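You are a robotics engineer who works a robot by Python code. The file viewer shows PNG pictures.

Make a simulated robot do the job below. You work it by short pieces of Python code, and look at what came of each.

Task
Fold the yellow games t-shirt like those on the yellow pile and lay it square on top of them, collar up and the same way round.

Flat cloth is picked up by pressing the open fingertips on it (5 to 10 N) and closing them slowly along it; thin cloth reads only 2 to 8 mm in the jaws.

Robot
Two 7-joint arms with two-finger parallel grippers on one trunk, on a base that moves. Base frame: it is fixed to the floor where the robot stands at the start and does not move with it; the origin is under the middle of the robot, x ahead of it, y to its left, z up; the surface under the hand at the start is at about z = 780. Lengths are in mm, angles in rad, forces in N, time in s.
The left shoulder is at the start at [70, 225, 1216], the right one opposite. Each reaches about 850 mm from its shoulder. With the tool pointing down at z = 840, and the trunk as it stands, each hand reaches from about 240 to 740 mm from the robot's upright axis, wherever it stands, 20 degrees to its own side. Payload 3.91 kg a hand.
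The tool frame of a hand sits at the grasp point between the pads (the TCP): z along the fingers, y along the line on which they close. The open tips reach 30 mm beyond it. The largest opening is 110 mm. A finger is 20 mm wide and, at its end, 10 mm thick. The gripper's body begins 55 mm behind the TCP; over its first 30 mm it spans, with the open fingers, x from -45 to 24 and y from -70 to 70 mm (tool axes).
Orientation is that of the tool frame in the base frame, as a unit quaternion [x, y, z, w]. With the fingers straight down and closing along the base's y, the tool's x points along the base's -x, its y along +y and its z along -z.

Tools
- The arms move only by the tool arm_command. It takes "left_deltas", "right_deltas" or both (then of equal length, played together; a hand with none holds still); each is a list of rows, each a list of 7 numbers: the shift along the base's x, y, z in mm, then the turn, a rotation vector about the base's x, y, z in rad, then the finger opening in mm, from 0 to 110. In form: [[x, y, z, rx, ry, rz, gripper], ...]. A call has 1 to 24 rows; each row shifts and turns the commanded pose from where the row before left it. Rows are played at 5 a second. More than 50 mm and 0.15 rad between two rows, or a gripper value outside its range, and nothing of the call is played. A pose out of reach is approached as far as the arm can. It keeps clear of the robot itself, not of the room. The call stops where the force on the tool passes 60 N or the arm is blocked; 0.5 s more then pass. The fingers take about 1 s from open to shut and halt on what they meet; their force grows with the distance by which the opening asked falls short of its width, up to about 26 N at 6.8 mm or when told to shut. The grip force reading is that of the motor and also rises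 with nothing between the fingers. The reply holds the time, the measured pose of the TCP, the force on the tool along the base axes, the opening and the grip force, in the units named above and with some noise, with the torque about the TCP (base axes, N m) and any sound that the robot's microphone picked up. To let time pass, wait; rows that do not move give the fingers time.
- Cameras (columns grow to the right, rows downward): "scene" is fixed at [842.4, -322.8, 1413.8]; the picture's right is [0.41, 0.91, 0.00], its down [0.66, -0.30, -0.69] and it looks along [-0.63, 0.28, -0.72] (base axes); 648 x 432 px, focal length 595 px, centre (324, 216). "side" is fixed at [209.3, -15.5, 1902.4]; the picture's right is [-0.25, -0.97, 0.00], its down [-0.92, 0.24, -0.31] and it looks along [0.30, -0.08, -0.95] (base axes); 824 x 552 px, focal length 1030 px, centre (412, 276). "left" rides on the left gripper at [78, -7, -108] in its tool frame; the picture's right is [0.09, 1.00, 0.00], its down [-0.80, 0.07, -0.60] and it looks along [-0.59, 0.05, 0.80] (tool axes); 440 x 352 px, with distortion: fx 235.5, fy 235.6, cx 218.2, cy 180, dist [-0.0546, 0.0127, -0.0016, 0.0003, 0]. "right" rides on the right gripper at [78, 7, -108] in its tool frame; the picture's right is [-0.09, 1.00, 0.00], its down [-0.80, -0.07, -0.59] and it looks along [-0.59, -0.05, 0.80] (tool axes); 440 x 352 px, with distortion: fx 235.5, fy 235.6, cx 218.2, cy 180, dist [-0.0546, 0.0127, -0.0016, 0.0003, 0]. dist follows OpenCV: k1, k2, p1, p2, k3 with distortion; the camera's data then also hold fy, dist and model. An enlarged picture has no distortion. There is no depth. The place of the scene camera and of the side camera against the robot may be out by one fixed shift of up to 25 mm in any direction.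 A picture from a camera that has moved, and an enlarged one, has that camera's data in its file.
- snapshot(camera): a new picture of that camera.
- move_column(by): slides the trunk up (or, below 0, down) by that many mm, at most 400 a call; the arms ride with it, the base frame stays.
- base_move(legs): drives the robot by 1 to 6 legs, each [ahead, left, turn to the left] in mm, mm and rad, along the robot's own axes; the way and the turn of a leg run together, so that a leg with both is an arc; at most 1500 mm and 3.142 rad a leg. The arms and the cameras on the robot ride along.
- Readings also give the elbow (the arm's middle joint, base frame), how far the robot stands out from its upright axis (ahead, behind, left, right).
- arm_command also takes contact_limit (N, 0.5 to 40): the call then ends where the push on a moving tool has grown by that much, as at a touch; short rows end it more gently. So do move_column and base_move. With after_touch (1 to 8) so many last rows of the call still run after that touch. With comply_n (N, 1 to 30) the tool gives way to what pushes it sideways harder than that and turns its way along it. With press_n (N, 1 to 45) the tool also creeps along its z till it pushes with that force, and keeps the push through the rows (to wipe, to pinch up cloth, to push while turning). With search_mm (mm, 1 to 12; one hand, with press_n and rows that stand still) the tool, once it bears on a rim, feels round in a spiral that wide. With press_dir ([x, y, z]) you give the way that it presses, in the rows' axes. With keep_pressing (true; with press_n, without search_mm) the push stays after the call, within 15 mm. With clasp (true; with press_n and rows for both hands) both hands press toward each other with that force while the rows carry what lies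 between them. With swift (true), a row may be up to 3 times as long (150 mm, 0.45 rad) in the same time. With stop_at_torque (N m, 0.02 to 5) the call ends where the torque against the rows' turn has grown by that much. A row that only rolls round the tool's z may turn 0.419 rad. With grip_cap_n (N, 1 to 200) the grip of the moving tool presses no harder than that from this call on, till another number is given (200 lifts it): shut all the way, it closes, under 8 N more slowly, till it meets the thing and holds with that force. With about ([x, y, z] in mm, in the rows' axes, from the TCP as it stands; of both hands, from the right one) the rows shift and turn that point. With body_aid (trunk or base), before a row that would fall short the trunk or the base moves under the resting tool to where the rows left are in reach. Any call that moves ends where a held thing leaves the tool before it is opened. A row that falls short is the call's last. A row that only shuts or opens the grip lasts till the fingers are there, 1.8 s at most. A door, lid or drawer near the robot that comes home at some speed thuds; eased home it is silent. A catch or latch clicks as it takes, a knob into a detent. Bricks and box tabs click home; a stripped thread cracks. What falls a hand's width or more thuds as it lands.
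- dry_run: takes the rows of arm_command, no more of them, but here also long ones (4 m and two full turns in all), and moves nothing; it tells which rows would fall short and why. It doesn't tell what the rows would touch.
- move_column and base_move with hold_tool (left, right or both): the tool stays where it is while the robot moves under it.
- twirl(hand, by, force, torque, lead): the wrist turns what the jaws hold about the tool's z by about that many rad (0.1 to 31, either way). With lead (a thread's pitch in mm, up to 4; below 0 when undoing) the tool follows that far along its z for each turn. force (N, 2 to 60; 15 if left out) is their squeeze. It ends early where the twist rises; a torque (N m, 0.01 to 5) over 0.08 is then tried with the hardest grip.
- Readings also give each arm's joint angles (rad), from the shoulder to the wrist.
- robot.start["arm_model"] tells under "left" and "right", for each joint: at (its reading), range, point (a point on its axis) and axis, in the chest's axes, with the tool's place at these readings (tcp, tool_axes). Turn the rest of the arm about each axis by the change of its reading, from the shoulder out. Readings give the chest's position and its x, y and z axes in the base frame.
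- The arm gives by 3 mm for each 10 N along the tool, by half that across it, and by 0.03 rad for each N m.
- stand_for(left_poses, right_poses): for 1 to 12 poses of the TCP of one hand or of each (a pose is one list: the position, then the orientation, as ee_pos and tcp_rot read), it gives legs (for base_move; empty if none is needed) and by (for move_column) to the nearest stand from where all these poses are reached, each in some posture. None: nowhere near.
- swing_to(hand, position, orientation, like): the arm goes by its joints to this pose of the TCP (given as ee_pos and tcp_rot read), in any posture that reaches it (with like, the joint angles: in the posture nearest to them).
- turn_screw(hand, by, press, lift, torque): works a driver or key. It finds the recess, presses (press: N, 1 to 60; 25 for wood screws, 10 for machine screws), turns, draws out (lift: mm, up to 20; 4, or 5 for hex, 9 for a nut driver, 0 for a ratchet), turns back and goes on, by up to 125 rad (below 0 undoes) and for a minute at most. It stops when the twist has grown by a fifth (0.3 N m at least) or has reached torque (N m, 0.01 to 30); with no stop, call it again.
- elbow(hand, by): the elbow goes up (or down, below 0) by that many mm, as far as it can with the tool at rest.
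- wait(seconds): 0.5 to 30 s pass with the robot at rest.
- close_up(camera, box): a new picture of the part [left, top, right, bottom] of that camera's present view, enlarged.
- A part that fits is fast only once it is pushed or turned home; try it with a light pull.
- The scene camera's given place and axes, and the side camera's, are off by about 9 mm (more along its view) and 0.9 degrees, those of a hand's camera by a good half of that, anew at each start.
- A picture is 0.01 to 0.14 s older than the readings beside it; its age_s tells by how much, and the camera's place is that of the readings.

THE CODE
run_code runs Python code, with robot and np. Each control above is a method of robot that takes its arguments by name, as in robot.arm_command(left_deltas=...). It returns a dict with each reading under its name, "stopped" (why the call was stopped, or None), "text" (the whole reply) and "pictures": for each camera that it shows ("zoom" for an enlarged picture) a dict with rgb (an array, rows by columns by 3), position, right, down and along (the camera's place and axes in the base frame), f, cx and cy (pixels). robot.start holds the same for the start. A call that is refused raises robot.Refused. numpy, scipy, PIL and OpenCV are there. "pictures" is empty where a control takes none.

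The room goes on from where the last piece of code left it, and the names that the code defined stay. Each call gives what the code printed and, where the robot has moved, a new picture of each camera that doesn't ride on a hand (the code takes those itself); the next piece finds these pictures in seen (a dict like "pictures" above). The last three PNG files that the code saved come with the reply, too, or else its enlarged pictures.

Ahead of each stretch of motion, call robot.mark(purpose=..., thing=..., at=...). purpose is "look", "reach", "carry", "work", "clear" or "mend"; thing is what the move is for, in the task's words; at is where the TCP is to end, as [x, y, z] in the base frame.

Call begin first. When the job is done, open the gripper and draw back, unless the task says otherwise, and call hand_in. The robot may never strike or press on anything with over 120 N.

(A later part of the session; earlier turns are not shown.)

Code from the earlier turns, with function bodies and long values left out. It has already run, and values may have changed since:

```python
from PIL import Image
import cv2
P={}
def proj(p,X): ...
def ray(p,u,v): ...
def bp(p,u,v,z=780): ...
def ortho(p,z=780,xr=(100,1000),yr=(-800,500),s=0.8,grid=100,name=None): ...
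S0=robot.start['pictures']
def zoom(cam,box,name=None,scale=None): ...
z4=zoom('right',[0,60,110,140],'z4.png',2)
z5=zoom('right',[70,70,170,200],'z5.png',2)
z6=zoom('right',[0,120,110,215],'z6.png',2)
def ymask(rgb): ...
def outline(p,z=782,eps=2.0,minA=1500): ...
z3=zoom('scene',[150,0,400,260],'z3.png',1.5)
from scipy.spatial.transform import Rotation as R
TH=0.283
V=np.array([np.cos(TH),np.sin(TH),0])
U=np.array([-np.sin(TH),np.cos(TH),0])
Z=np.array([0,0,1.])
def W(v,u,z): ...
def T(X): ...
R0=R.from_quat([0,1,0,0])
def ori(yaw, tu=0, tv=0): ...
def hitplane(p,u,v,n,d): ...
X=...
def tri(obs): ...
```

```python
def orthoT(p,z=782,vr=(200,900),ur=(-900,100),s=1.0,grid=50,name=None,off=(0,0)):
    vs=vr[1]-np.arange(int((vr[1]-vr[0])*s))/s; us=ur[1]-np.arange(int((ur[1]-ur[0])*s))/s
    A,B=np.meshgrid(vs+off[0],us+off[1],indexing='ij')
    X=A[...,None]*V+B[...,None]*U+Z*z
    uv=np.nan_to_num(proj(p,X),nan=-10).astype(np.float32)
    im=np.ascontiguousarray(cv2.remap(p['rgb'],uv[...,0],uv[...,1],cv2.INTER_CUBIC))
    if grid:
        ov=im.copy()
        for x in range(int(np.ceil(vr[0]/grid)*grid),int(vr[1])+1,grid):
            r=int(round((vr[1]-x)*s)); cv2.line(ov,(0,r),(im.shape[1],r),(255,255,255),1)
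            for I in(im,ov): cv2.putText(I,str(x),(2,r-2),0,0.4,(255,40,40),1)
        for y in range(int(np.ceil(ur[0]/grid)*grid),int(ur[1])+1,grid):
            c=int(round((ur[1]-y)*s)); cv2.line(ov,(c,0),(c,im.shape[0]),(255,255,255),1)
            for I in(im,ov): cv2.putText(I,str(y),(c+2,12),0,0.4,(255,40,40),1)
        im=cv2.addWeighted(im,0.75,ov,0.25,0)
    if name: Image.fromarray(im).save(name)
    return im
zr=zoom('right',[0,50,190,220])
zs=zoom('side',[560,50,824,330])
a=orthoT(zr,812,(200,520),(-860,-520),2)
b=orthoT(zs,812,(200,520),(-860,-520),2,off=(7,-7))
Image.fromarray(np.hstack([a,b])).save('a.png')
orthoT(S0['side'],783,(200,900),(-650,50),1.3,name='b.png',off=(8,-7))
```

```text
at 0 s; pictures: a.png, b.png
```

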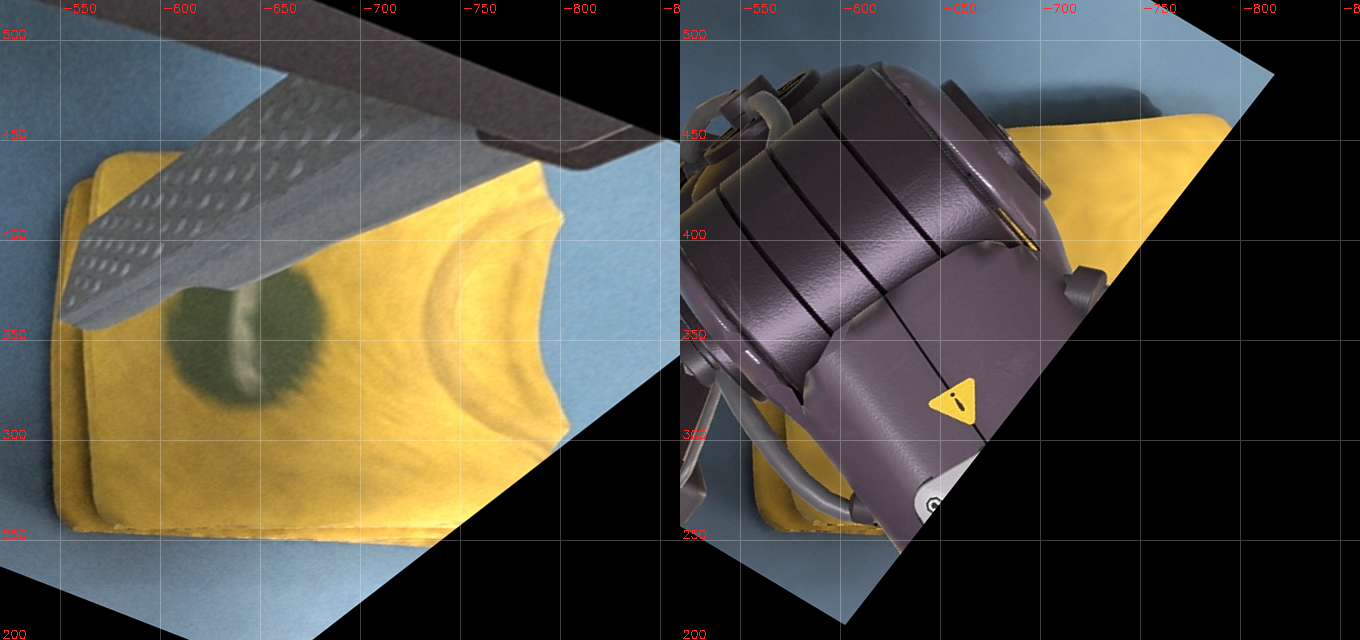

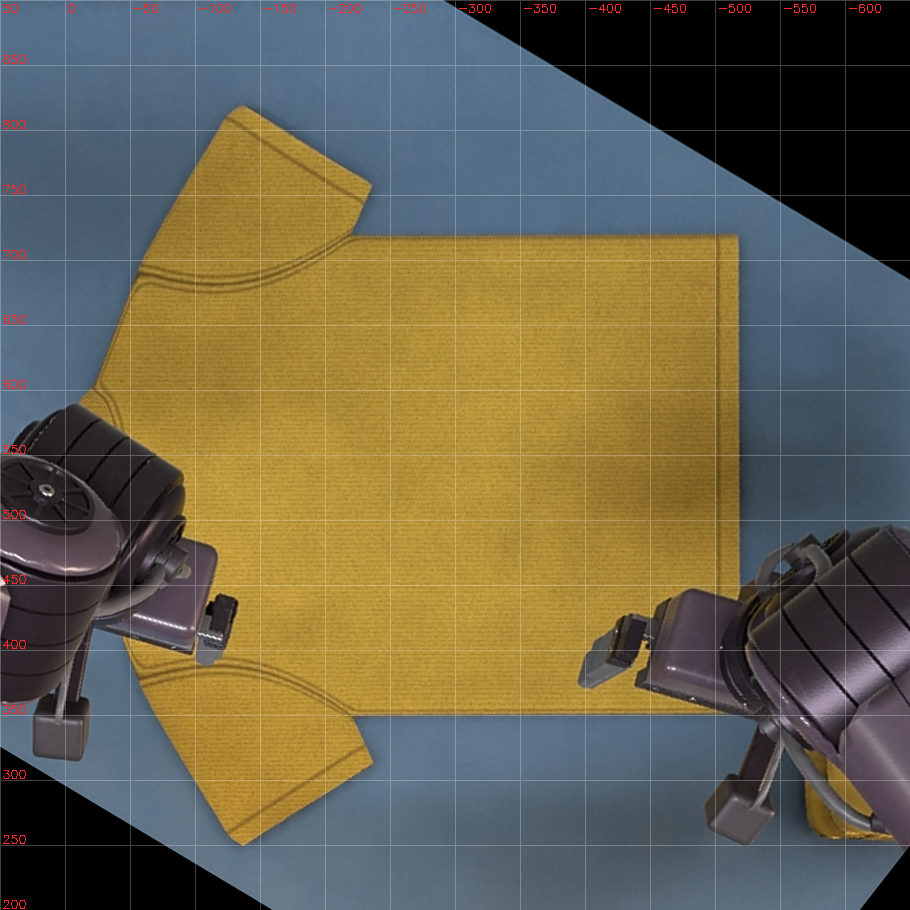

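```python
last=robot.start
def upd(r):
    global last
    last=r; return r
def cur(h,r=None):
    r=r or last
    return np.array(r[h+'_ee_pos'],float),R.from_quat(r[h+'_tcp_rot']),float(r[h+'_opening'])
def deltas(h,poses,start=None):
    p,q,g=start or cur(h);out=[]
    for P_,Q_,G_ in poses:
        out.append([*(np.array(P_)-p).round(2).tolist(),*(Q_*q.inv()).as_rotvec().round(4).tolist(),float(round(G_,1))]);p=np.array(P_);q=Q_
    return out
def asif(poses,vb,ub,dz=0,head=TH):
    x,y,hd=last['robot x, y, heading']
    Rr=R.from_rotvec(Z*(hd-head));B=W(vb,ub,dz)
    return [(Rr.apply(np.array(p)-B)+[x,y,0],Rr*q,g) for p,q,g in poses]
Y=np.pi/2
Lp=[(W(790,-145,850),ori(Y),40),(W(790,-145,810),ori(Y),40),(W(633,-145,970),ori(Y,-0.3),0),(W(465,-145,825),ori(Y,-0.65),0),(W(465,-145,880),ori(Y,-0.5),40),(W(275,-145,850),ori(Y),40),(W(275,-145,810),ori(Y),40),(W(433,-145,970),ori(Y,0.3),0),(W(600,-145,825),ori(Y,0.65),0)]
Rp=[(W(700,-497,850),ori(Y),40),(W(700,-497,810),ori(Y),40),(W(633,-497,880),ori(Y,-0.3),0),(W(555,-497,825),ori(Y,-0.65),0),(W(555,-497,880),ori(Y,-0.5),40),(W(365,-497,850),ori(Y),40),(W(365,-497,810),ori(Y),40),(W(433,-497,880),ori(Y,0.3),0),(W(510,-497,825),ori(Y,0.65),0)]
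print(ori(Y,0.65).apply([0,0,1])@V)
for vb,ub,dz in [(100,-340,-100),(130,-340,-50),(160,-340,0),(130,-400,-100)]:
    r=robot.dry_run(left_deltas=deltas('left',asif(Lp,vb,ub,dz)),right_deltas=deltas('right',asif(Rp,vb,ub,dz)))
    print(vb,ub,dz,r['text'])
```

```text
-0.6051864057360397
100 -340 -100 left hand would fall short: row 1, 2, 4, 5, 6, 7, 8, 9 (row 1: joint 3 at its end (1 is at the shoulder); short by 16.0 mm and 0.07 rad; the last pose is in reach with the trunk moved by 150.0 mm; with body_aid the robot looks for a place from which the rows are in reach)
right hand would fall short: row 1, 2, 3, 6, 9 (row 1: joint 1, 2 at its end (1 is at the shoulder); short by 88.0 mm and 0.576 rad; another posture of the arm reaches the last pose; with body_aid the robot looks for a place from which the rows are in reach)
130 -340 -50 left hand would fall short: row 4, 5, 6, 7, 8 (row 4: joint 4 at its end (1 is at the shoulder); short by 10.0 mm and 0.017 rad; another posture of the arm reaches the last pose; with body_aid the robot looks for a place from which the rows are in reach)
right hand would fall short: row 1, 2, 3, 4, 6, 7, 9 (row 1: joint 1, 2 at its end (1 is at the shoulder); short by 83.0 mm and 0.524 rad; another posture of the arm reaches the last pose; with body_aid the robot looks for a place from which the rows are in reach)
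160 -340 0 left hand would fall short: row 4, 5, 6, 7, 8 (row 4: joint 3, 7 at its end (1 is at the shoulder); short by 16.0 mm and 0.035 rad; another posture of the arm reaches the last pose; with body_aid the robot looks for a place from which the rows are in reach)
right hand would fall short: row 1, 2, 3, 4, 5, 6, 7, 8, 9 (row 1: joint 1, 2 at its end (1 is at the shoulder); short by 89.0 mm and 0.524 rad; another posture of the arm reaches the last pose; with body_aid the robot looks for a place from which the rows are in reach)
130 -400 -100 left hand would fall short: row 4, 5, 6, 7, 8, 9 (row 4: joint 4 at its end (1 is at the shoulder); short by 71.0 mm and 0.105 rad; another posture of the arm reaches the last pose; with body_aid the robot looks for a place from which the rows are in reach)
right hand would fall short: row 1, 2, 3, 4, 5, 6, 7, 8, 9 (row 1: joint 1, 2 at its end (1 is at the shoulder); short by 107.0 mm and 0.646 rad; another posture of the arm reaches the last pose; with body_aid the robot looks for a place from which the rows are in reach)
at 0 s; pictures: scene, side
```

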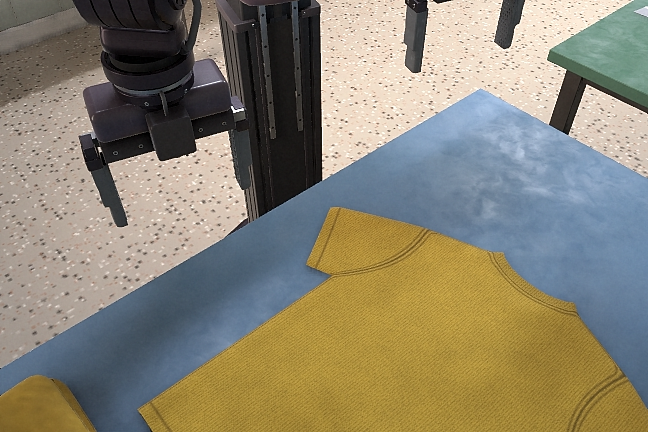

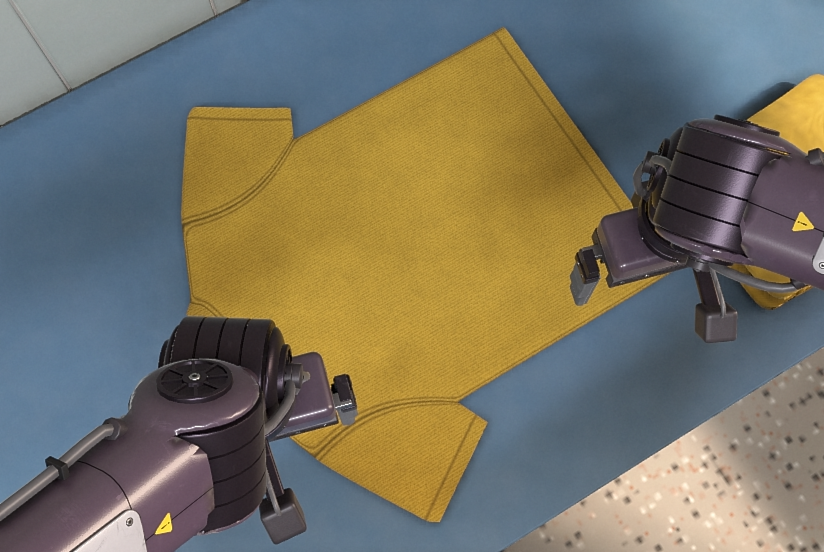

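```python
from scipy.optimize import least_squares
AM=robot.start['arm_model']
def rotm(a,t):
    K=np.array([[0,-a[2],a[1]],[a[2],0,-a[0]],[-a[1],a[0],0]]);return np.eye(3)+np.sin(t)*K+(1-np.cos(t))*K@K
MD={}
for h in AM:
    m=AM[h];ax=np.array(m['axis']);ax/=np.linalg.norm(ax,axis=1)[:,None]
    MD[h]=dict(at=np.array(m['at']),rng=np.array(m['range']),pt=np.array(m['point']),ax=ax,tcp=np.array(m['tcp']),Rt=R.from_matrix(np.array(m['tool_axes']).T).as_matrix())
def fk(h,q):
    m=MD[h];Rm=np.eye(3);t=np.zeros(3);pts=[];axs=[]
    for i in range(7):
        p=m['pt'][i];pts.append(Rm@p+t);axs.append(Rm@m['ax'][i])
        r=rotm(m['ax'][i],q[i]-m['at'][i]);t=t+Rm@(p-r@p);Rm=Rm@r
    return Rm@m['tcp']+t,Rm@m['Rt'],np.array(pts),np.array(axs)
def ik(h,p,Rm,q0,it=60,push=0.0):
    m=MD[h];q=np.array(q0,float);lo,hi=m['rng'].T
    for k in range(it):
        t,Rr,pts,axs=fk(h,q)
        e=np.r_[(p-t)/300,R.from_matrix(Rm@Rr.T).as_rotvec()]
        J=np.vstack([np.cross(axs,t-pts).T/300,axs.T])
        w=np.ones(7)
        for _ in range(2):
            Jw=J*w;Ji=Jw.T@np.linalg.inv(Jw@Jw.T+1e-3*np.eye(6));dq=Ji@e
            if push and k<it-12:
                g=(np.exp(-(q-lo)/0.2)-np.exp(-(hi-q)/0.2))*push;dq=dq+w*(g-Ji@(Jw@g))
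            bad=((q+dq<lo)&(q<=lo+1e-4))|((q+dq>hi)&(q>=hi-1e-4))
            if not bad.any():break
            w[bad]=0
        s=np.abs(dq).max()
        if s>0.3:dq*=0.3/s
        q=np.clip(q+dq,lo,hi)
        if np.linalg.norm(e)<5e-4 and (not push or k>=it-12):break
    t,Rr,pts,axs=fk(h,q)
    return q,np.linalg.norm(p-t),np.linalg.norm(R.from_matrix(Rm@Rr.T).as_rotvec()),np.minimum(q-lo,hi-q).min(),pts
def chestpose(pose,vb,ub,cz,head=TH):
    Rr=R.from_rotvec(-Z*head);return Rr.apply(np.array(pose[0])-W(vb,ub,cz)),(Rr*pose[1]).as_matrix()
rng=np.random.default_rng(0)
def sols(h,pose,vb,ub,cz,n=25,head=TH):
    p,Rm=chestpose(pose,vb,ub,cz,head);lo,hi=MD[h]['rng'].T;out=[]
    for i in range(n):
        q,ep,er,mg,pts=ik(h,p,Rm,rng.uniform(lo,hi),it=70,push=0.3)
        if ep<2 and er<0.01 and not any(np.abs(q-o[0]).max()<0.4 for o in out): out.append((q,mg,pts[3]))
    return out
np.set_printoptions(precision=2,suppress=True,linewidth=160)
for h,PP in(('left',Lp),('right',Rp)):
    for i in (1,3,6,8):
        print(h,i)
        for q,mg,el in sols(h,PP[i],150,-330,1216): print('   ',q,round(mg,2),el.round())
```

```text
left 1
    [ 1.44 -0.19  2.21  0.46  1.11  0.51 -0.43] 0.21 [359. 184. -51.]
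    [ 1.47  0.06 -2.3   0.53 -1.05  0.56 -2.49] 0.26 [364. 230. -43.]
    [ 0.78 -0.    0.    0.79 -0.58 -1.58  2.15] 0.4 [ 292.  226. -198.]
left 3
    [-0.72  0.53 -0.47  2.4   0.62 -0.92  1.66] 0.11 [ -94.  371. -209.]
    [ 0.27  1.17 -1.53  2.39  0.79 -1.09  2.39] 0.12 [ 104.  495. -130.]
left 6
left 8
    [ 1.6   0.12 -2.5   1.   -1.3   0.99 -2.46] 0.06 [366. 251.  -6.]
    [ 1.59 -0.25  2.54  0.96  1.38  0.95 -0.47] 0.02 [360. 163. -10.]
right 1
    [ 1.55  0.41 -2.07  1.23 -1.09  0.15  0.86] 0.38 [ 348. -327.  -14.]
    [ 0.39 -0.08 -0.01  1.38 -0.32 -1.78 -1.22] 0.23 [ 198. -201. -269.]
    [ 0.38 -0.03 -0.17  1.39  0.21 -1.78 -1.6 ] 0.23 [ 198. -213. -270.]
right 3
    [ 1.15  1.03 -1.88  2.21 -0.51 -1.07  0.62] 0.3 [ 221. -471.  -74.]
    [ 0.3   1.04 -1.05  2.22 -0.27 -1.13 -0.01] 0.3 [ 126. -474. -155.]
    [ 2.96  2.35  2.52  2.22  0.09 -1.14 -0.69] 0.0 [  44. -429. -218.]
    [-0.43  0.28 -0.4   2.21  0.48 -1.08 -1.57] 0.3 [ -36. -299. -272.]
right 6
    [ 2.77  2.45  2.31  2.41  1.1  -1.72 -1.65] 0.11 [  -9. -405. -228.]
    [ 1.4   0.83 -2.13  2.4  -1.16 -0.57  1.48] 0.11 [ 276. -435.  -45.]
    [-0.49  0.62 -0.69  2.42  0.9  -1.7  -1.58] 0.09 [ -38. -389. -228.]
right 8
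    [ 1.65  0.38 -2.31  1.51 -1.2   0.69  1.01] 0.26 [ 350. -322.   11.]
at 0 s; pictures: none, as the robot has not moved
```

```python
from scipy.spatial.transform import Slerp
def interp(poses,ds=45,da=0.14,start=None):
    out=[];prev=start
    for ps in poses:
        if prev is None: out.append(ps);prev=ps;continue
        d=np.linalg.norm(np.array(ps[0])-prev[0]);rv=(ps[1]*prev[1].inv()).as_rotvec()
        n=max(1,int(np.ceil(max(d/ds,np.linalg.norm(rv)/da))))
        for k in range(1,n+1):
            s=k/n;out.append((np.array(prev[0])*(1-s)+np.array(ps[0])*s,R.from_rotvec(rv*s)*prev[1],prev[2]*(1-s)+ps[2]*s))
        prev=ps
    return out
def track(h,poses,vb,ub,cz,q0,head=TH,ds=80,da=0.3):
    q=q0;res=[]
    for i,ps in enumerate(interp(poses,ds,da)):
        p,Rm=chestpose(ps,vb,ub,cz,head)
        q,ep,er,mg,pts=ik(h,p,Rm,q,it=50 if i==0 else 22,push=0.3);res.append((ep,er,mg,q,pts))
    return res
def summ(res): return (round(max(r[0] for r in res),1),round(max(r[1] for r in res),3),round(min(r[2] for r in res),2))
qL=np.array([1.47,0.06,-2.3,0.53,-1.05,0.56,-2.49]);qR=np.array([1.55,0.41,-2.07,1.23,-1.09,0.15,0.86]);qRA=np.array(last['right_joint angles']);qRA[6]=1.0
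import time;t0=time.time()
for vb in (130,170,210):
  for ub in (-340,-270):
    for cz in (1216,1300,1380):
        print(vb,ub,cz,'far',summ(track('left',Lp[1:4],vb,ub,cz,qL)),summ(track('right',Rp[1:4],vb,ub,cz,qR)),summ(track('right',Rp[1:4],vb,ub,cz,qRA)),'near',summ(track('left',Lp[:5:-1],vb,ub,cz,qL)),summ(track('right',Rp[:5:-1],vb,ub,cz,qR)))
print(time.time()-t0)
```

```text
130 -340 1216 far (np.float64(0.9), np.float64(0.003), np.float64(0.0)) (np.float64(0.0), np.float64(0.0), np.float64(0.37)) (np.float64(91.5), np.float64(0.171), np.float64(0.0)) near (np.float64(7.3), np.float64(0.012), np.float64(0.0)) (np.float64(0.0), np.float64(0.0), np.float64(0.16))
130 -340 1300 far (np.float64(211.1), np.float64(0.778), np.float64(0.0)) (np.float64(0.0), np.float64(0.0), np.float64(0.44)) (np.float64(145.1), np.float64(0.204), np.float64(0.0)) near (np.float64(21.6), np.float64(0.049), np.float64(0.0)) (np.float64(0.0), np.float64(0.0), np.float64(0.26))
130 -340 1380 far (np.float64(55.4), np.float64(0.116), np.float64(0.0)) (np.float64(0.0), np.float64(0.0), np.float64(0.28)) (np.float64(213.6), np.float64(0.171), np.float64(0.0)) near (np.float64(50.6), np.float64(0.13), np.float64(0.0)) (np.float64(0.0), np.float64(0.0), np.float64(0.21))
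130 -270 1216 far (np.float64(9.8), np.float64(0.023), np.float64(0.0)) (np.float64(0.0), np.float64(0.0), np.float64(0.33)) (np.float64(67.3), np.float64(0.124), np.float64(0.0)) near (np.float64(1.6), np.float64(0.02), np.float64(0.0)) (np.float64(0.0), np.float64(0.0), np.float64(0.13))
130 -270 1300 far (np.float64(31.0), np.float64(0.07), np.float64(0.0)) (np.float64(0.0), np.float64(0.0), np.float64(0.45)) (np.float64(122.9), np.float64(0.165), np.float64(0.0)) near (np.float64(25.5), np.float64(0.06), np.float64(0.0)) (np.float64(0.0), np.float64(0.0), np.float64(0.22))
130 -270 1380 far (np.float64(62.9), np.float64(0.134), np.float64(0.0)) (np.float64(0.0), np.float64(0.0), np.float64(0.37)) (np.float64(192.8), np.float64(0.146), np.float64(0.0)) near (np.float64(56.9), np.float64(0.147), np.float64(0.0)) (np.float64(0.0), np.float64(0.0), np.float64(0.23))
170 -340 1216 far (np.float64(5.6), np.float64(0.026), np.float64(0.0)) (np.float64(0.0), np.float64(0.0), np.float64(0.27)) (np.float64(74.7), np.float64(0.14), np.float64(0.0)) near (np.float64(28.2), np.float64(0.042), np.float64(0.0)) (np.float64(0.0), np.float64(0.0), np.float64(0.08))
170 -340 1300 far (np.float64(11.4), np.float64(0.053), np.float64(0.0)) (np.float64(0.0), np.float64(0.0), np.float64(0.34)) (np.float64(129.4), np.float64(0.18), np.float64(0.0)) near (np.float64(0.0), np.float64(0.0), np.float64(0.1)) (np.float64(0.0), np.float64(0.0), np.float64(0.29))
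170 -340 1380 far (np.float64(199.7), np.float64(0.612), np.float64(0.0)) (np.float64(0.0), np.float64(0.0), np.float64(0.41)) (np.float64(200.1), np.float64(0.165), np.float64(0.0)) near (np.float64(18.0), np.float64(0.039), np.float64(0.0)) (np.float64(0.0), np.float64(0.0), np.float64(0.29))
170 -270 1216 far (np.float64(0.0), np.float64(0.0), np.float64(0.04)) (np.float64(0.0), np.float64(0.0), np.float64(0.23)) (np.float64(49.0), np.float64(0.09), np.float64(0.0)) near (np.float64(9.5), np.float64(0.015), np.float64(0.0)) (np.float64(0.0), np.float64(0.0), np.float64(0.05))
170 -270 1300 far (np.float64(0.3), np.float64(0.001), np.float64(0.0)) (np.float64(0.0), np.float64(0.0), np.float64(0.47)) (np.float64(106.2), np.float64(0.139), np.float64(0.0)) near (np.float64(0.0), np.float64(0.0), np.float64(0.07)) (np.float64(0.0), np.float64(0.0), np.float64(0.25))
170 -270 1380 far (np.float64(28.9), np.float64(0.058), np.float64(0.0)) (np.float64(0.0), np.float64(0.0), np.float64(0.53)) (np.float64(178.5), np.float64(0.158), np.float64(0.0)) near (np.float64(25.9), np.float64(0.062), np.float64(0.0)) (np.float64(0.0), np.float64(0.0), np.float64(0.27))
210 -340 1216 far (np.float64(2.6), np.float64(0.007), np.float64(0.0)) (np.float64(0.0), np.float64(0.0), np.float64(0.18)) (np.float64(60.0), np.float64(0.113), np.float64(0.0)) near (np.float64(46.4), np.float64(0.072), np.float64(0.0)) (np.float64(0.0), np.float64(0.0), np.float64(0.02))
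210 -340 1300 far (np.float64(23.6), np.float64(0.109), np.float64(0.0)) (np.float64(0.0), np.float64(0.0), np.float64(0.18)) (np.float64(115.8), np.float64(0.159), np.float64(0.0)) near (np.float64(0.0), np.float64(0.0), np.float64(0.02)) (np.float64(0.0), np.float64(0.0), np.float64(0.28))
210 -340 1380 far (np.float64(15.5), np.float64(0.068), np.float64(0.0)) (np.float64(0.0), np.float64(0.0), np.float64(0.34)) (np.float64(187.1), np.float64(0.171), np.float64(0.0)) near (np.float64(0.0), np.float64(0.0), np.float64(0.14)) (np.float64(0.0), np.float64(0.0), np.float64(0.33))
210 -270 1216 far (np.float64(6.3), np.float64(0.028), np.float64(0.0)) (np.float64(0.0), np.float64(0.0), np.float64(0.15)) (np.float64(32.6), np.float64(0.059), np.float64(0.0)) near (np.float64(24.0), np.float64(0.038), np.float64(0.0)) (np.float64(1.9), np.float64(0.003), np.float64(0.0))
210 -270 1300 far (np.float64(0.0), np.float64(0.0), np.float64(0.16)) (np.float64(0.0), np.float64(0.0), np.float64(0.41)) (np.float64(91.4), np.float64(0.115), np.float64(0.0)) near (np.float64(0.0), np.float64(0.0), np.float64(0.09)) (np.float64(0.0), np.float64(0.0), np.float64(0.24))
210 -270 1380 far (np.float64(5.8), np.float64(0.023), np.float64(0.0)) (np.float64(0.0), np.float64(0.0), np.float64(0.5)) (np.float64(165.1), np.float64(0.178), np.float64(0.0)) near (np.float64(0.0), np.float64(0.0), np.float64(0.07)) (np.float64(0.0), np.float64(0.0), np.float64(0.31))
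2.1085550785064697
at 0 s; pictures: none, as the robot has not moved
```

```python
def summ(res): return (round(float(max(r[0] for r in res)),1),round(float(min(r[2] for r in res)),2))
def score(res): return min(r[2] for r in res)-max(r[0] for r in res)/50
tl=0.55
Lf=[(W(795,-142,810),ori(Y),40),(W(633,-142,970),ori(Y,-0.25),0),(W(465,-142,825),ori(Y,-tl),0)]
Rf=[(W(700,-497,810),ori(Y),40),(W(633,-497,880),ori(Y,-0.25),0),(W(555,-497,825),ori(Y,-tl),0)]
Ln=[(W(600,-142,825),ori(Y,tl),0),(W(433,-142,970),ori(Y,0.25),0),(W(270,-142,810),ori(Y),40)]
Rn=[(W(510,-497,825),ori(Y,tl),0),(W(433,-497,880),ori(Y,0.25),0),(W(365,-497,810),ori(Y),40)]
out=[]
for head in (-0.15,0,0.14,TH):
 for vb in (70,110,150,180):
  for ub in (-340,-280,-220,-160):
    for cz in (1216,1270,1330):
        s=[score(track('left',Lf,vb,ub,cz,qL,head)),score(track('right',Rf,vb,ub,cz,qR,head)),score(track('left',Ln,vb,ub,cz,qL,head)),score(track('right',Rn,vb,ub,cz,qR,head))]
        out.append((min(s),head,vb,ub,cz,np.round(s,2)))
out.sort(key=lambda x:-x[0])
for o in out[:25]: print(o)
```

```text
(np.float64(0.203798548160482), 0.14, 180, -220, 1330, array([0.29, 0.49, 0.2 , 0.26]))
(np.float64(0.13291910829457956), 0, 180, -220, 1330, array([0.3 , 0.43, 0.13, 0.23]))
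(np.float64(0.11324399865884159), 0.14, 150, -160, 1216, array([0.16, 0.37, 0.11, 0.16]))
(np.float64(0.10747576350586065), 0.14, 150, -220, 1270, array([0.11, 0.42, 0.11, 0.23]))
(np.float64(0.09962334001777179), 0, 150, -160, 1270, array([0.1 , 0.32, 0.14, 0.16]))
(np.float64(0.09173305989104204), 0.283, 180, -220, 1270, array([0.09, 0.38, 0.13, 0.2 ]))
(np.float64(0.07604050280610779), 0.14, 180, -160, 1216, array([0.09, 0.36, 0.08, 0.12]))
(np.float64(0.07164478799829643), 0.14, 180, -160, 1270, array([0.07, 0.43, 0.18, 0.2 ]))
(np.float64(0.04752285864417217), 0, 180, -160, 1270, array([0.05, 0.41, 0.09, 0.19]))
(np.float64(0.04576143525341978), 0.14, 180, -220, 1270, array([0.06, 0.43, 0.05, 0.24]))
(np.float64(0.03826415405657147), 0, 150, -160, 1216, array([0.14, 0.36, 0.04, 0.15]))
(np.float64(0.03692462426343926), 0.283, 180, -280, 1270, array([0.21, 0.36, 0.04, 0.19]))
(np.float64(0.03333861536577048), 0, 180, -160, 1330, array([0.03, 0.41, 0.25, 0.2 ]))
(np.float64(0.021424321082118516), 0.14, 150, -280, 1270, array([0.14, 0.41, 0.02, 0.26]))
(np.float64(0.020428966875300197), 0, 150, -220, 1270, array([0.05, 0.39, 0.02, 0.2 ]))
(np.float64(0.011859820503199489), 0.14, 150, -340, 1330, array([0.01, 0.34, 0.15, 0.28]))
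(np.float64(0.009380564668396114), -0.15, 180, -160, 1270, array([0.02, 0.2 , 0.01, 0.15]))
(np.float64(0.00042158295763164747), 0.283, 180, -220, 1216, array([0.14, 0.24, 0.  , 0.04]))
(np.float64(0.0003820626869359287), 0.283, 180, -160, 1216, array([0.05, 0.29, 0.14, 0.  ]))
(np.float64(-5.636278305003233e-05), 0.283, 180, -340, 1330, array([-0.  ,  0.45,  0.15,  0.34]))
(np.float64(-0.00022876013389723347), 0.14, 180, -280, 1330, array([-0.  ,  0.47,  0.12,  0.29]))
(np.float64(-0.0010371692222310325), 0, 180, -160, 1216, array([ 0.08,  0.37, -0.  ,  0.17]))
(np.float64(-0.014402826240330641), 0.14, 150, -280, 1330, array([-0.01,  0.46,  0.18,  0.26]))
(np.float64(-0.022865997502880705), 0.14, 150, -220, 1216, array([ 0.15,  0.38, -0.02,  0.17]))
(np.float64(-0.03241055314523919), 0, 150, -220, 1330, array([ 0.31, -0.03,  0.18,  0.19]))
at 0 s; pictures: none, as the robot has not moved
```

```python
Lall=[(W(795,-142,880),ori(Y),40)]+Lf+[(W(455,-142,870),ori(Y,-tl),40),(W(270,-142,860),ori(Y),40)]+Ln[::-1]
import io,contextlib
for vb,ub,dz,head in [(180,-220,110,0.14),(180,-220,70,0.14),(160,-220,70,0.14),(160,-200,60,0.1),(180,-260,100,0.14),(180,-220,90,0.0),(150,-180,50,0.05)]:
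    r=robot.dry_run(left_deltas=deltas('left',asif(Lall,vb,ub,dz,head)))
    print(vb,ub,dz,head,r['text'])
```

```text
180 -220 110 0.14 every row is in reach
180 -220 70 0.14 left hand would fall short: row 5, 6, 7, 8 (row 5: the arm would meet the robot's body; short by 22.0 mm and 0.0 rad; another posture of the arm reaches the last pose; with body_aid the robot looks for a place from which the rows are in reach)
160 -220 70 0.14 left hand would fall short: row 8, 9 (row 8: joint 5, 7 at its end (1 is at the shoulder); short by 169.0 mm and 0.192 rad; another posture of the arm reaches the last pose; with body_aid the robot looks for a place from which the rows are in reach)
160 -200 60 0.1 left hand would fall short: row 5, 6, 7, 8 (row 5: the arm would meet the robot's body; short by 14.0 mm and 0.0 rad; another posture of the arm reaches the last pose; with body_aid the robot looks for a place from which the rows are in reach)
180 -260 100 0.14 every row is in reach
180 -220 90 0.0 left hand would fall short: row 5, 6, 7, 8, 9 (row 5: joint 3, 5 at its end (1 is at the shoulder); short by 24.0 mm and 0.017 rad; another posture of the arm reaches the last pose; with body_aid the robot looks for a place from which the rows are in reach)
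150 -180 50 0.05 left hand would fall short: row 5, 6, 7, 8 (row 5: the arm would meet the robot's body; short by 12.0 mm and 0.0 rad; another posture of the arm reaches the last pose; with body_aid the robot looks for a place from which the rows are in reach)
at 0 s; pictures: scene, side
```

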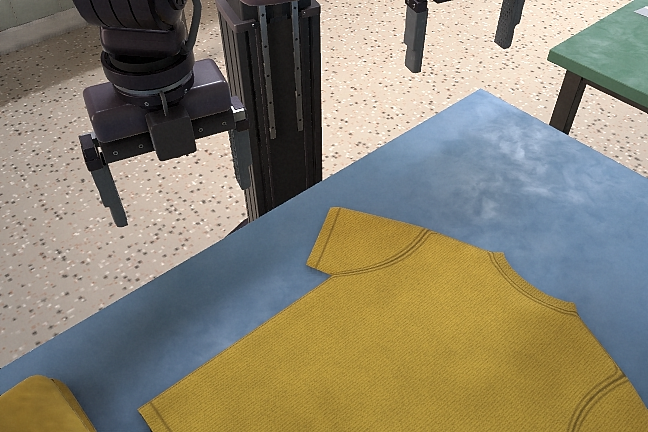

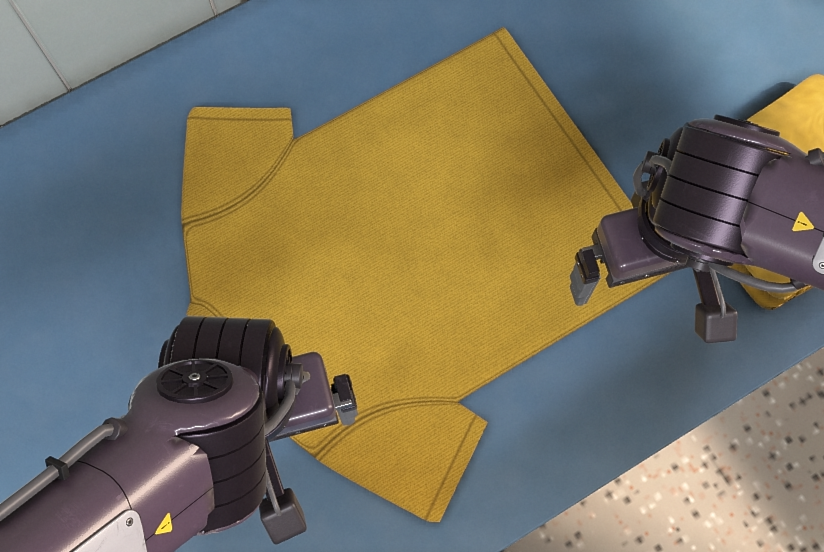

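```python
def show(r):
    s=f"t={r['time_s']} stopped={r['stopped']}"
    for h in('left','right'):
        if h+'_ee_pos' in r: s+=f"\n {h}: vuz={T(r[h+'_ee_pos']).round(1)} F={T(r[h+'_wrist_force']).round(1)} open={r[h+'_opening']} gf={r[h+'_grasp_force']} q={r[h+'_joint angles']}"
    print(s)
def drive(vb,ub,head,**kw):
    x,y,hd=last['robot x, y, heading'];d=W(vb,ub,0)-[x,y,0];th=head-hd
    d=R.from_rotvec(-Z*(hd+th/2)).apply(d)
    return upd(robot.base_move(legs=[[float(d[0]),float(d[1]),float(th)]],**kw))
robot.mark(purpose='reach',thing='yellow games t-shirt, far sleeve and hem corner',at=W(795,-142,810).tolist())
r=drive(180,-240,0.14);print(r['text'])
if not r['stopped']:
    r=upd(robot.move_column(by=105));print(r['text'])
```

```text
time_s: 2.5
left_ee_pos: [596.8, -72.9, 1083.2]
left_tcp_rot: [-0.068, 0.998, 0.002, -0.002]
left_wrist_force: [-1.2, -0.6, 1.0]
left_torque: [0.15, -0.11, 0.03]
left_opening: 109.9
left_grasp_force: 0.1
left_joint angles: [2.812, 0.188, -2.402, 2.169, -0.515, 0.775, -2.834]
left_elbow: [378.9, 107.0, 1492.0]
right_ee_pos: [700.1, -405.6, 1043.3]
right_tcp_rot: [-0.069, 0.998, 0.002, -0.003]
right_wrist_force: [0.3, -1.0, -0.7]
right_torque: [0.03, -0.06, -0.04]
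right_opening: 109.9
right_grasp_force: 0.0
right_joint angles: [-0.489, 2.339, 0.511, 2.059, -1.124, 0.52, 2.562]
right_elbow: [481.0, -588.0, 1398.0]
trunk travel left (down, up): [-711.0, 229.0]
robot x, y, heading: [239.9, -180.7, 0.141]
stands out: [480.0, 260.0, 340.0, 520.0]
chest position: [242.5, -185.0, 1215.5]
chest axes: [[0.9905, 0.1374, -0.0042], [-0.1374, 0.9905, 0.0019], [0.0045, -0.0013, 1.0]]
time_s: 4.3
left_ee_pos: [596.6, -72.4, 1187.7]
left_tcp_rot: [-0.068, 0.998, 0.002, -0.002]
left_wrist_force: [-3.5, -2.1, -2.0]
left_torque: [0.23, -0.56, 0.02]
left_opening: 109.9
left_grasp_force: 0.1
left_joint angles: [2.812, 0.187, -2.403, 2.171, -0.513, 0.775, -2.833]
left_elbow: [379.0, 106.0, 1597.0]
right_ee_pos: [699.9, -405.4, 1148.0]
right_tcp_rot: [-0.069, 0.998, 0.001, -0.002]
right_wrist_force: [-0.7, -0.5, -1.7]
right_torque: [0.05, -0.05, -0.17]
right_opening: 109.9
right_grasp_force: 0.0
right_joint angles: [-0.487, 2.339, 0.51, 2.061, -1.124, 0.518, 2.562]
right_elbow: [481.0, -588.0, 1502.0]
trunk travel left (down, up): [-816.0, 124.0]
robot x, y, heading: [239.9, -180.8, 0.141]
stands out: [480.0, 260.0, 340.0, 520.0]
chest position: [242.3, -184.5, 1320.2]
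chest axes: [[0.9905, 0.1374, -0.0038], [-0.1374, 0.9905, 0.0013], [0.0039, -0.0008, 1.0]]
at 4 s; pictures: scene, side
```

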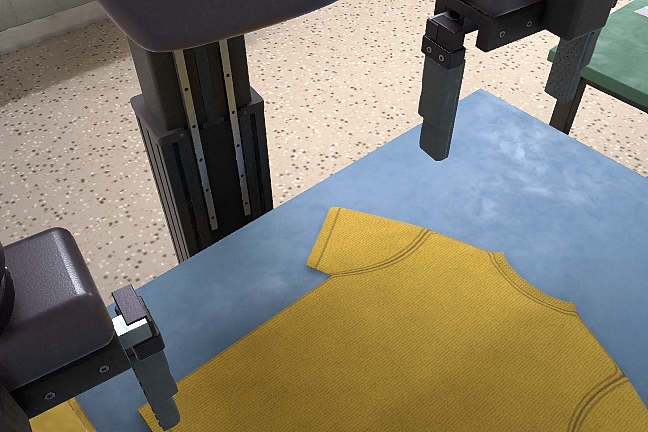

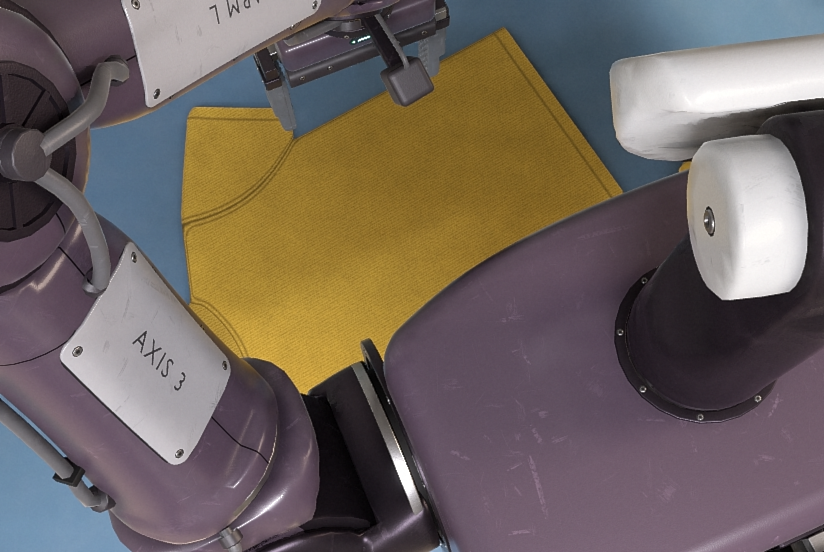

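```python
def snap(c): return robot.snapshot(camera=c)['pictures'][c]
pl=snap('left');pr=snap('right')
a=orthoT(pl,783,(200,900),(-900,100),1.0,name='a.png');b=orthoT(pr,783,(200,900),(-900,100),1.0,name='b.png')
def base():
    x,y,hd=last['robot x, y, heading'];t=T([x,y,0]);return t[0],t[1],last['chest position'][2],hd
vb,ub,cz,hd=base()
hov=(W(700,-497,885),ori(Y),40)
for q,mg,el in sols('right',hov,vb,ub,cz,40,hd):
    print(q,round(mg,2),el.round(),summ(track('right',[hov]+Rf+Rn[::-1],vb,ub,cz,q,hd)))
print(robot.dry_run(right_deltas=deltas('right',[hov]+Rf+Rn[::-1]))['text'])
print(robot.dry_run(left_deltas=deltas('left',Lall))['text'])
```

```text
[ 1.44  0.43 -1.98  1.15 -1.1   0.08  0.62] 0.37 [ 344. -331.  -43.] (0.0, 0.23)
[ 0.43 -0.02 -0.26  1.24  0.78 -1.71 -2.24] 0.3 [ 210. -213. -263.] (15.1, 0.0)
[ 0.42 -0.06  0.09  1.25 -0.74 -1.71 -1.04] 0.3 [ 208. -208. -264.] (15.0, 0.0)
right hand would fall short: row 1, 2, 3, 4, 5, 6, 7 (row 1: joint 1, 2 at its end (1 is at the shoulder); short by 126.0 mm and 0.698 rad; another posture of the arm reaches the last pose; with body_aid the robot looks for a place from which the rows are in reach)
every row is in reach
at 4 s; pictures: scene, side, a.png, b.png
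```

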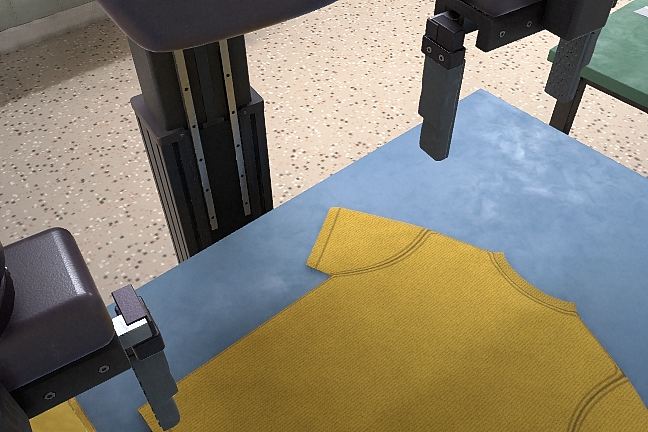

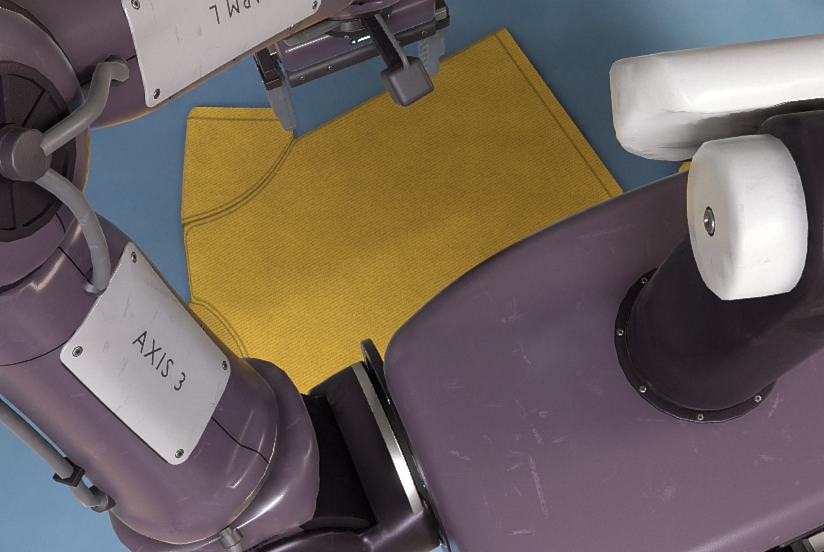

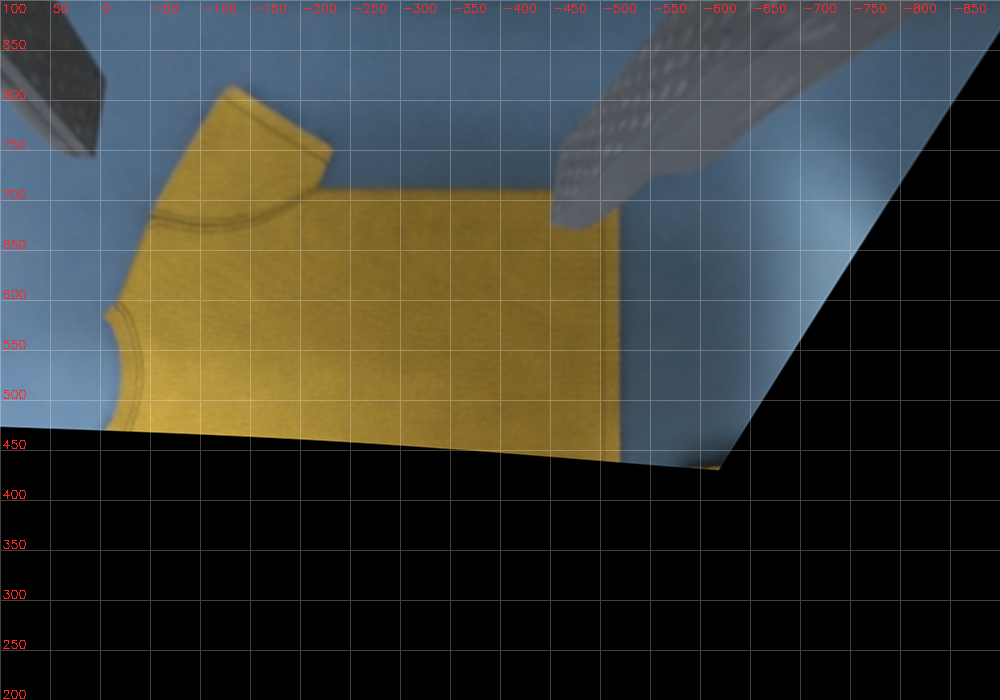

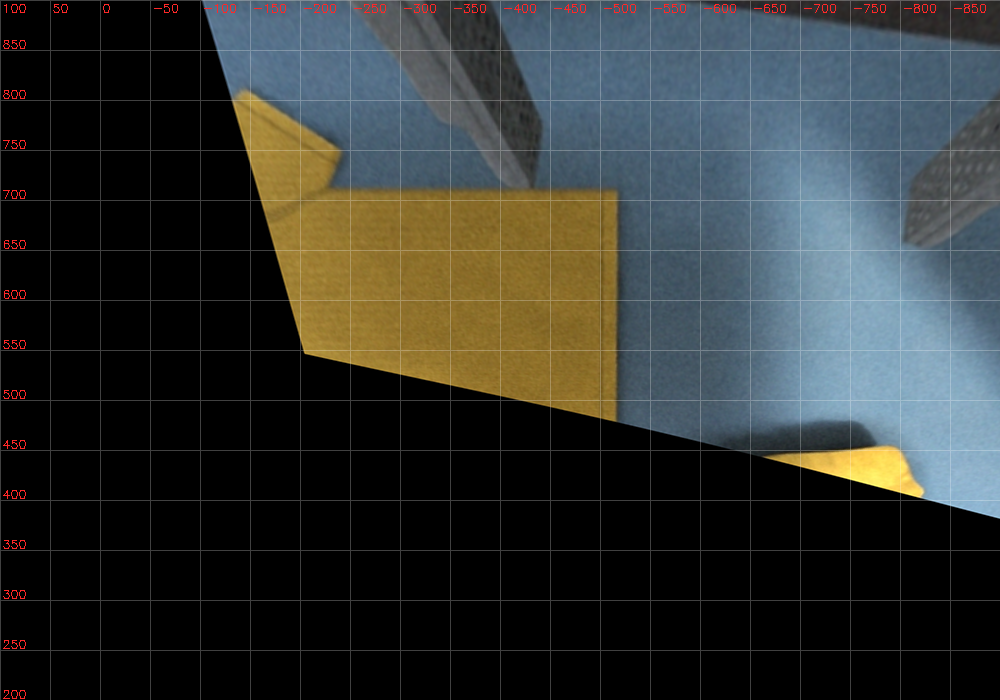

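```python
def go(L=None,Rr=None,ds=45,da=0.14,dry=False,**kw):
    # L, Rr: waypoint lists of equal length; both hands are interpolated together
    hs={h:w for h,w in(('left',L),('right',Rr)) if w is not None}
    prev={h:cur(h) for h in hs};seq={h:[] for h in hs}
    for i in range(len(next(iter(hs.values())))):
        n=1
        for h,w in hs.items():
            n=max(n,int(np.ceil(max(np.linalg.norm(w[i][0]-prev[h][0])/ds,(w[i][1]*prev[h][1].inv()).magnitude()/da))))
        for h,w in hs.items():
            rv=(w[i][1]*prev[h][1].inv()).as_rotvec()
            for k in range(1,n+1):
                s=k/n;seq[h].append((prev[h][0]*(1-s)+w[i][0]*s,R.from_rotvec(rv*s)*prev[h][1],min(110,max(0,prev[h][2]*(1-s)+w[i][2]*s))))
            prev[h]=w[i]
    a={h+'_deltas':deltas(h,seq[h]) for h in hs}
    if dry:
        r=robot.dry_run(**a);print('dry',len(next(iter(a.values()))),r['text']);return r
    r=upd(robot.arm_command(**a,**kw));show(r);return r
robot.mark(purpose='reach',thing='yellow games t-shirt, far hem corner',at=W(694,-497,875).tolist())
r=upd(robot.swing_to(hand='right',position=W(694,-497,875).tolist(),orientation=ori(Y).as_quat().tolist(),like=[1.44,0.43,-1.98,1.15,-1.1,0.08,0.62]));show(r)
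robot.mark(purpose='reach',thing='yellow games t-shirt, far sleeve',at=W(790,-141,860).tolist())
r=go(L=[(W(790,-141,860),ori(Y),40)])
pl=snap('left');pr=snap('right')
a=orthoT(pl,783,(680,880),(-240,-40),3,grid=20);b=orthoT(pr,783,(600,800),(-600,-400),3,grid=20)
Image.fromarray(np.hstack([a,b])).save('a.png')
Image.fromarray(np.hstack([pl['rgb'],pr['rgb']])).resize((1320,528)).save('b.png')
```

```text
t=9.6 stopped=None
 left: vuz=[ 552.1 -235.2 1188.4] F=[-1.  -0.2  1.5] open=109.9 gf=0.1 q=[2.817, 0.19, -2.4, 2.175, -0.513, 0.777, -2.831]
 right: vuz=[ 693.6 -497.   874.9] F=[ 0.8 -1.3 -0.7] open=109.9 gf=0.1 q=[1.424, 0.442, -1.965, 1.192, -1.094, 0.033, 0.641]
t=13.3 stopped=None
 left: vuz=[ 789.8 -139.9  859.9] F=[-0.9 -0.8 -0.1] open=40.0 gf=0.1 q=[1.461, 0.288, -2.185, 0.937, -0.963, 0.274, -2.232]
 right: vuz=[ 693.9 -496.5  874.8] F=[-1.3 -1.7 -0.8] open=109.9 gf=0.1 q=[1.428, 0.447, -1.963, 1.204, -1.098, 0.031, 0.644]
at 13 s; pictures: scene, side, a.png, b.png
```

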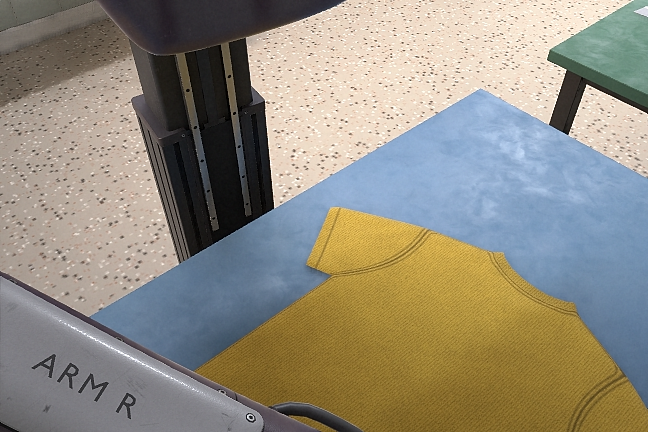

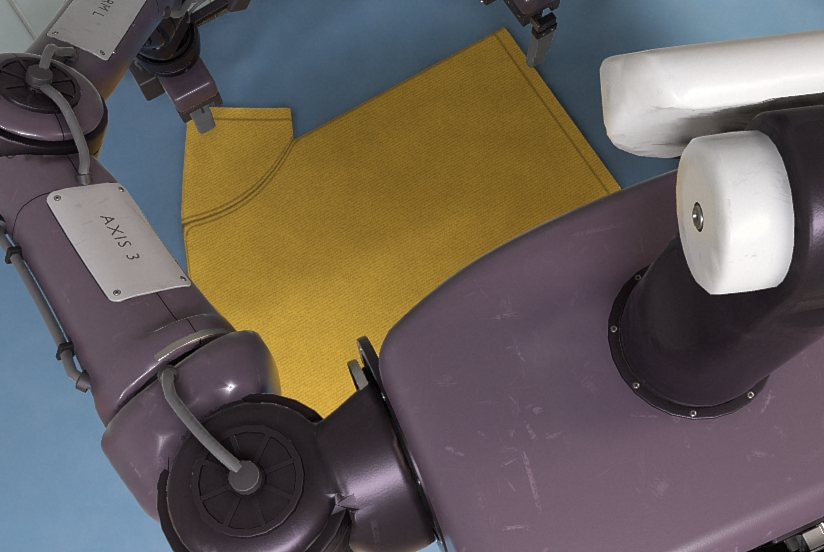

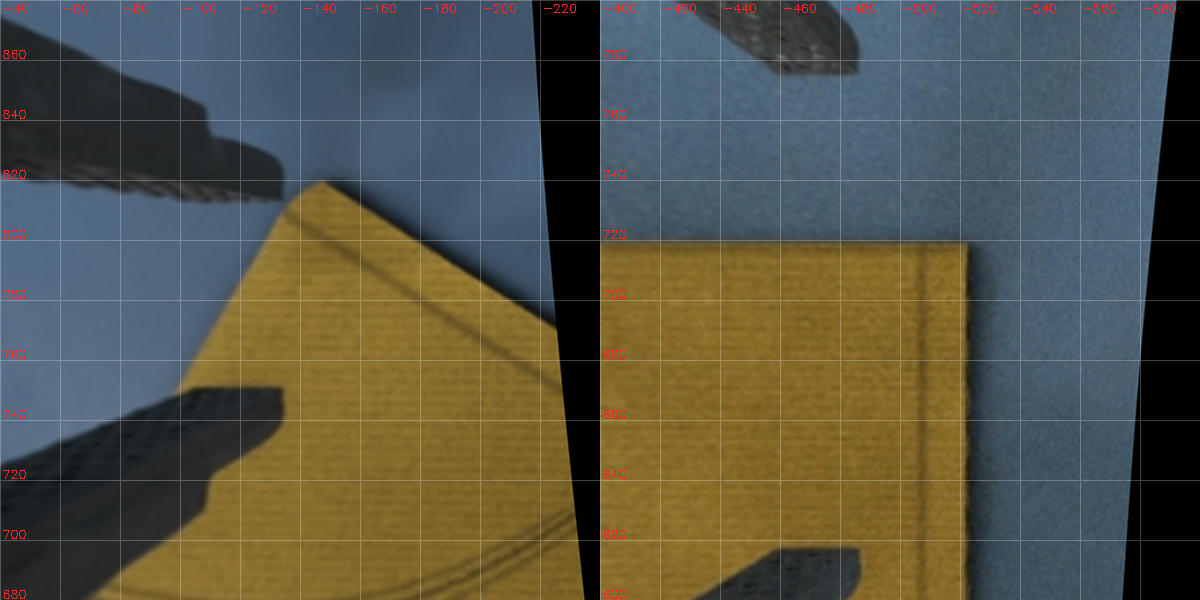

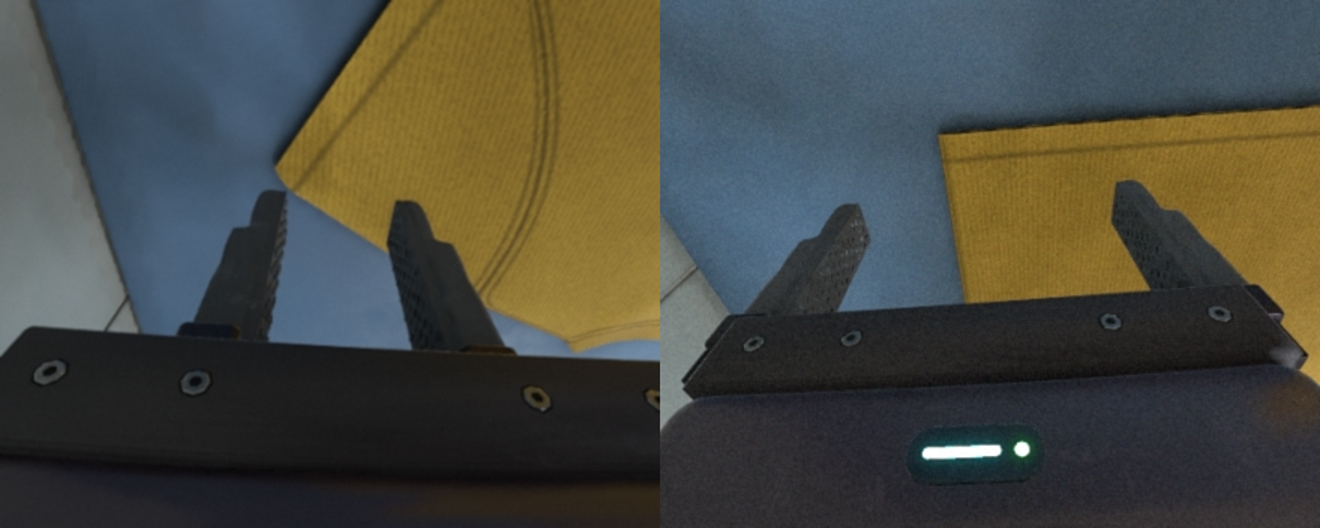

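```python
robot.mark(purpose='reach',thing='yellow games t-shirt, far sleeve and hem corner',at=W(785,-146,812).tolist())
r=go(L=[(W(786,-145,838),ori(Y),40),(W(785,-146,821),ori(Y),40)],Rr=[(W(690,-499,842),ori(Y),55),(W(688,-500,821),ori(Y),40)],ds=12)
still=lambda g,n:[[0,0,0,0,0,0,g]]*n
r=upd(robot.arm_command(left_deltas=still(40,6),right_deltas=still(40,6),press_n=7));print(r['text']);show(r)
def hands(name='b.png'):
    global pl,pr
    pl=snap('left');pr=snap('right')
    Image.fromarray(np.hstack([pl['rgb'],pr['rgb']])).resize((1540,616),Image.LANCZOS).save(name)
hands()
```

```text
t=14.8 stopped=None
 left: vuz=[ 784.6 -146.6  821.1] F=[-2.1 -0.8  0.6] open=40.0 gf=0.2 q=[1.37, 0.223, -2.204, 0.827, -0.913, 0.271, -2.227]
 right: vuz=[ 688.7 -500.2  821. ] F=[-0.7 -0.6 -0.2] open=39.7 gf=0.0 q=[1.319, 0.394, -1.988, 1.072, -1.011, 0.028, 0.588]
time_s: 16.1
left_ee_pos: [795.1, 78.4, 813.5]
left_tcp_rot: [0.801, -0.598, 0.001, -0.003]
left_wrist_force: [-2.6, -0.2, 7.2]
left_mean force: [-1.72, -0.68, 2.8]
left_torque: [0.25, -0.23, -0.14]
left_opening: 40.0
left_grasp_force: 0.0
left_joint angles: [1.344, 0.197, -2.217, 0.771, -0.899, 0.288, -2.238]
left_elbow: [554.0, 131.0, 1240.0]
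right_ee_pos: [800.6, -288.2, 812.1]
right_tcp_rot: [0.8, -0.6, -0.002, 0.002]
right_wrist_force: [-1.0, -1.1, 6.5]
right_mean force: [-0.27, -0.92, 1.94]
right_torque: [-0.16, 0.02, -0.08]
right_opening: 39.7
right_grasp_force: 0.1
right_joint angles: [1.299, 0.372, -1.993, 1.028, -0.997, 0.037, 0.574]
right_elbow: [621.0, -451.0, 1234.0]
left joints allow a turn about the tool's z of: [1.047, -6.283]
right joints allow a turn about the tool's z of: [5.411, -3.84]
trunk travel left (down, up): [-816.0, 124.0]
robot x, y, heading: [239.9, -180.8, 0.141]
stands out: [650.0, 260.0, 350.0, 400.0]
chest position: [241.6, -183.2, 1318.4]
chest axes: [[0.9905, 0.1374, -0.0033], [-0.1374, 0.9905, 0.0003], [0.0033, 0.0002, 1.0]]
t=16.1 stopped=None
 left: vuz=[ 785.4 -146.7  813.5] F=[-2.6  0.5  7.2] open=40.0 gf=0.0 q=[1.344, 0.197, -2.217, 0.771, -0.899, 0.288, -2.238]
 right: vuz=[ 688.3 -500.3  812.1] F=[-1.3 -0.8  6.5] open=39.7 gf=0.1 q=[1.299, 0.372, -1.993, 1.028, -0.997, 0.037, 0.574]
at 16 s; pictures: scene, side, b.png
```

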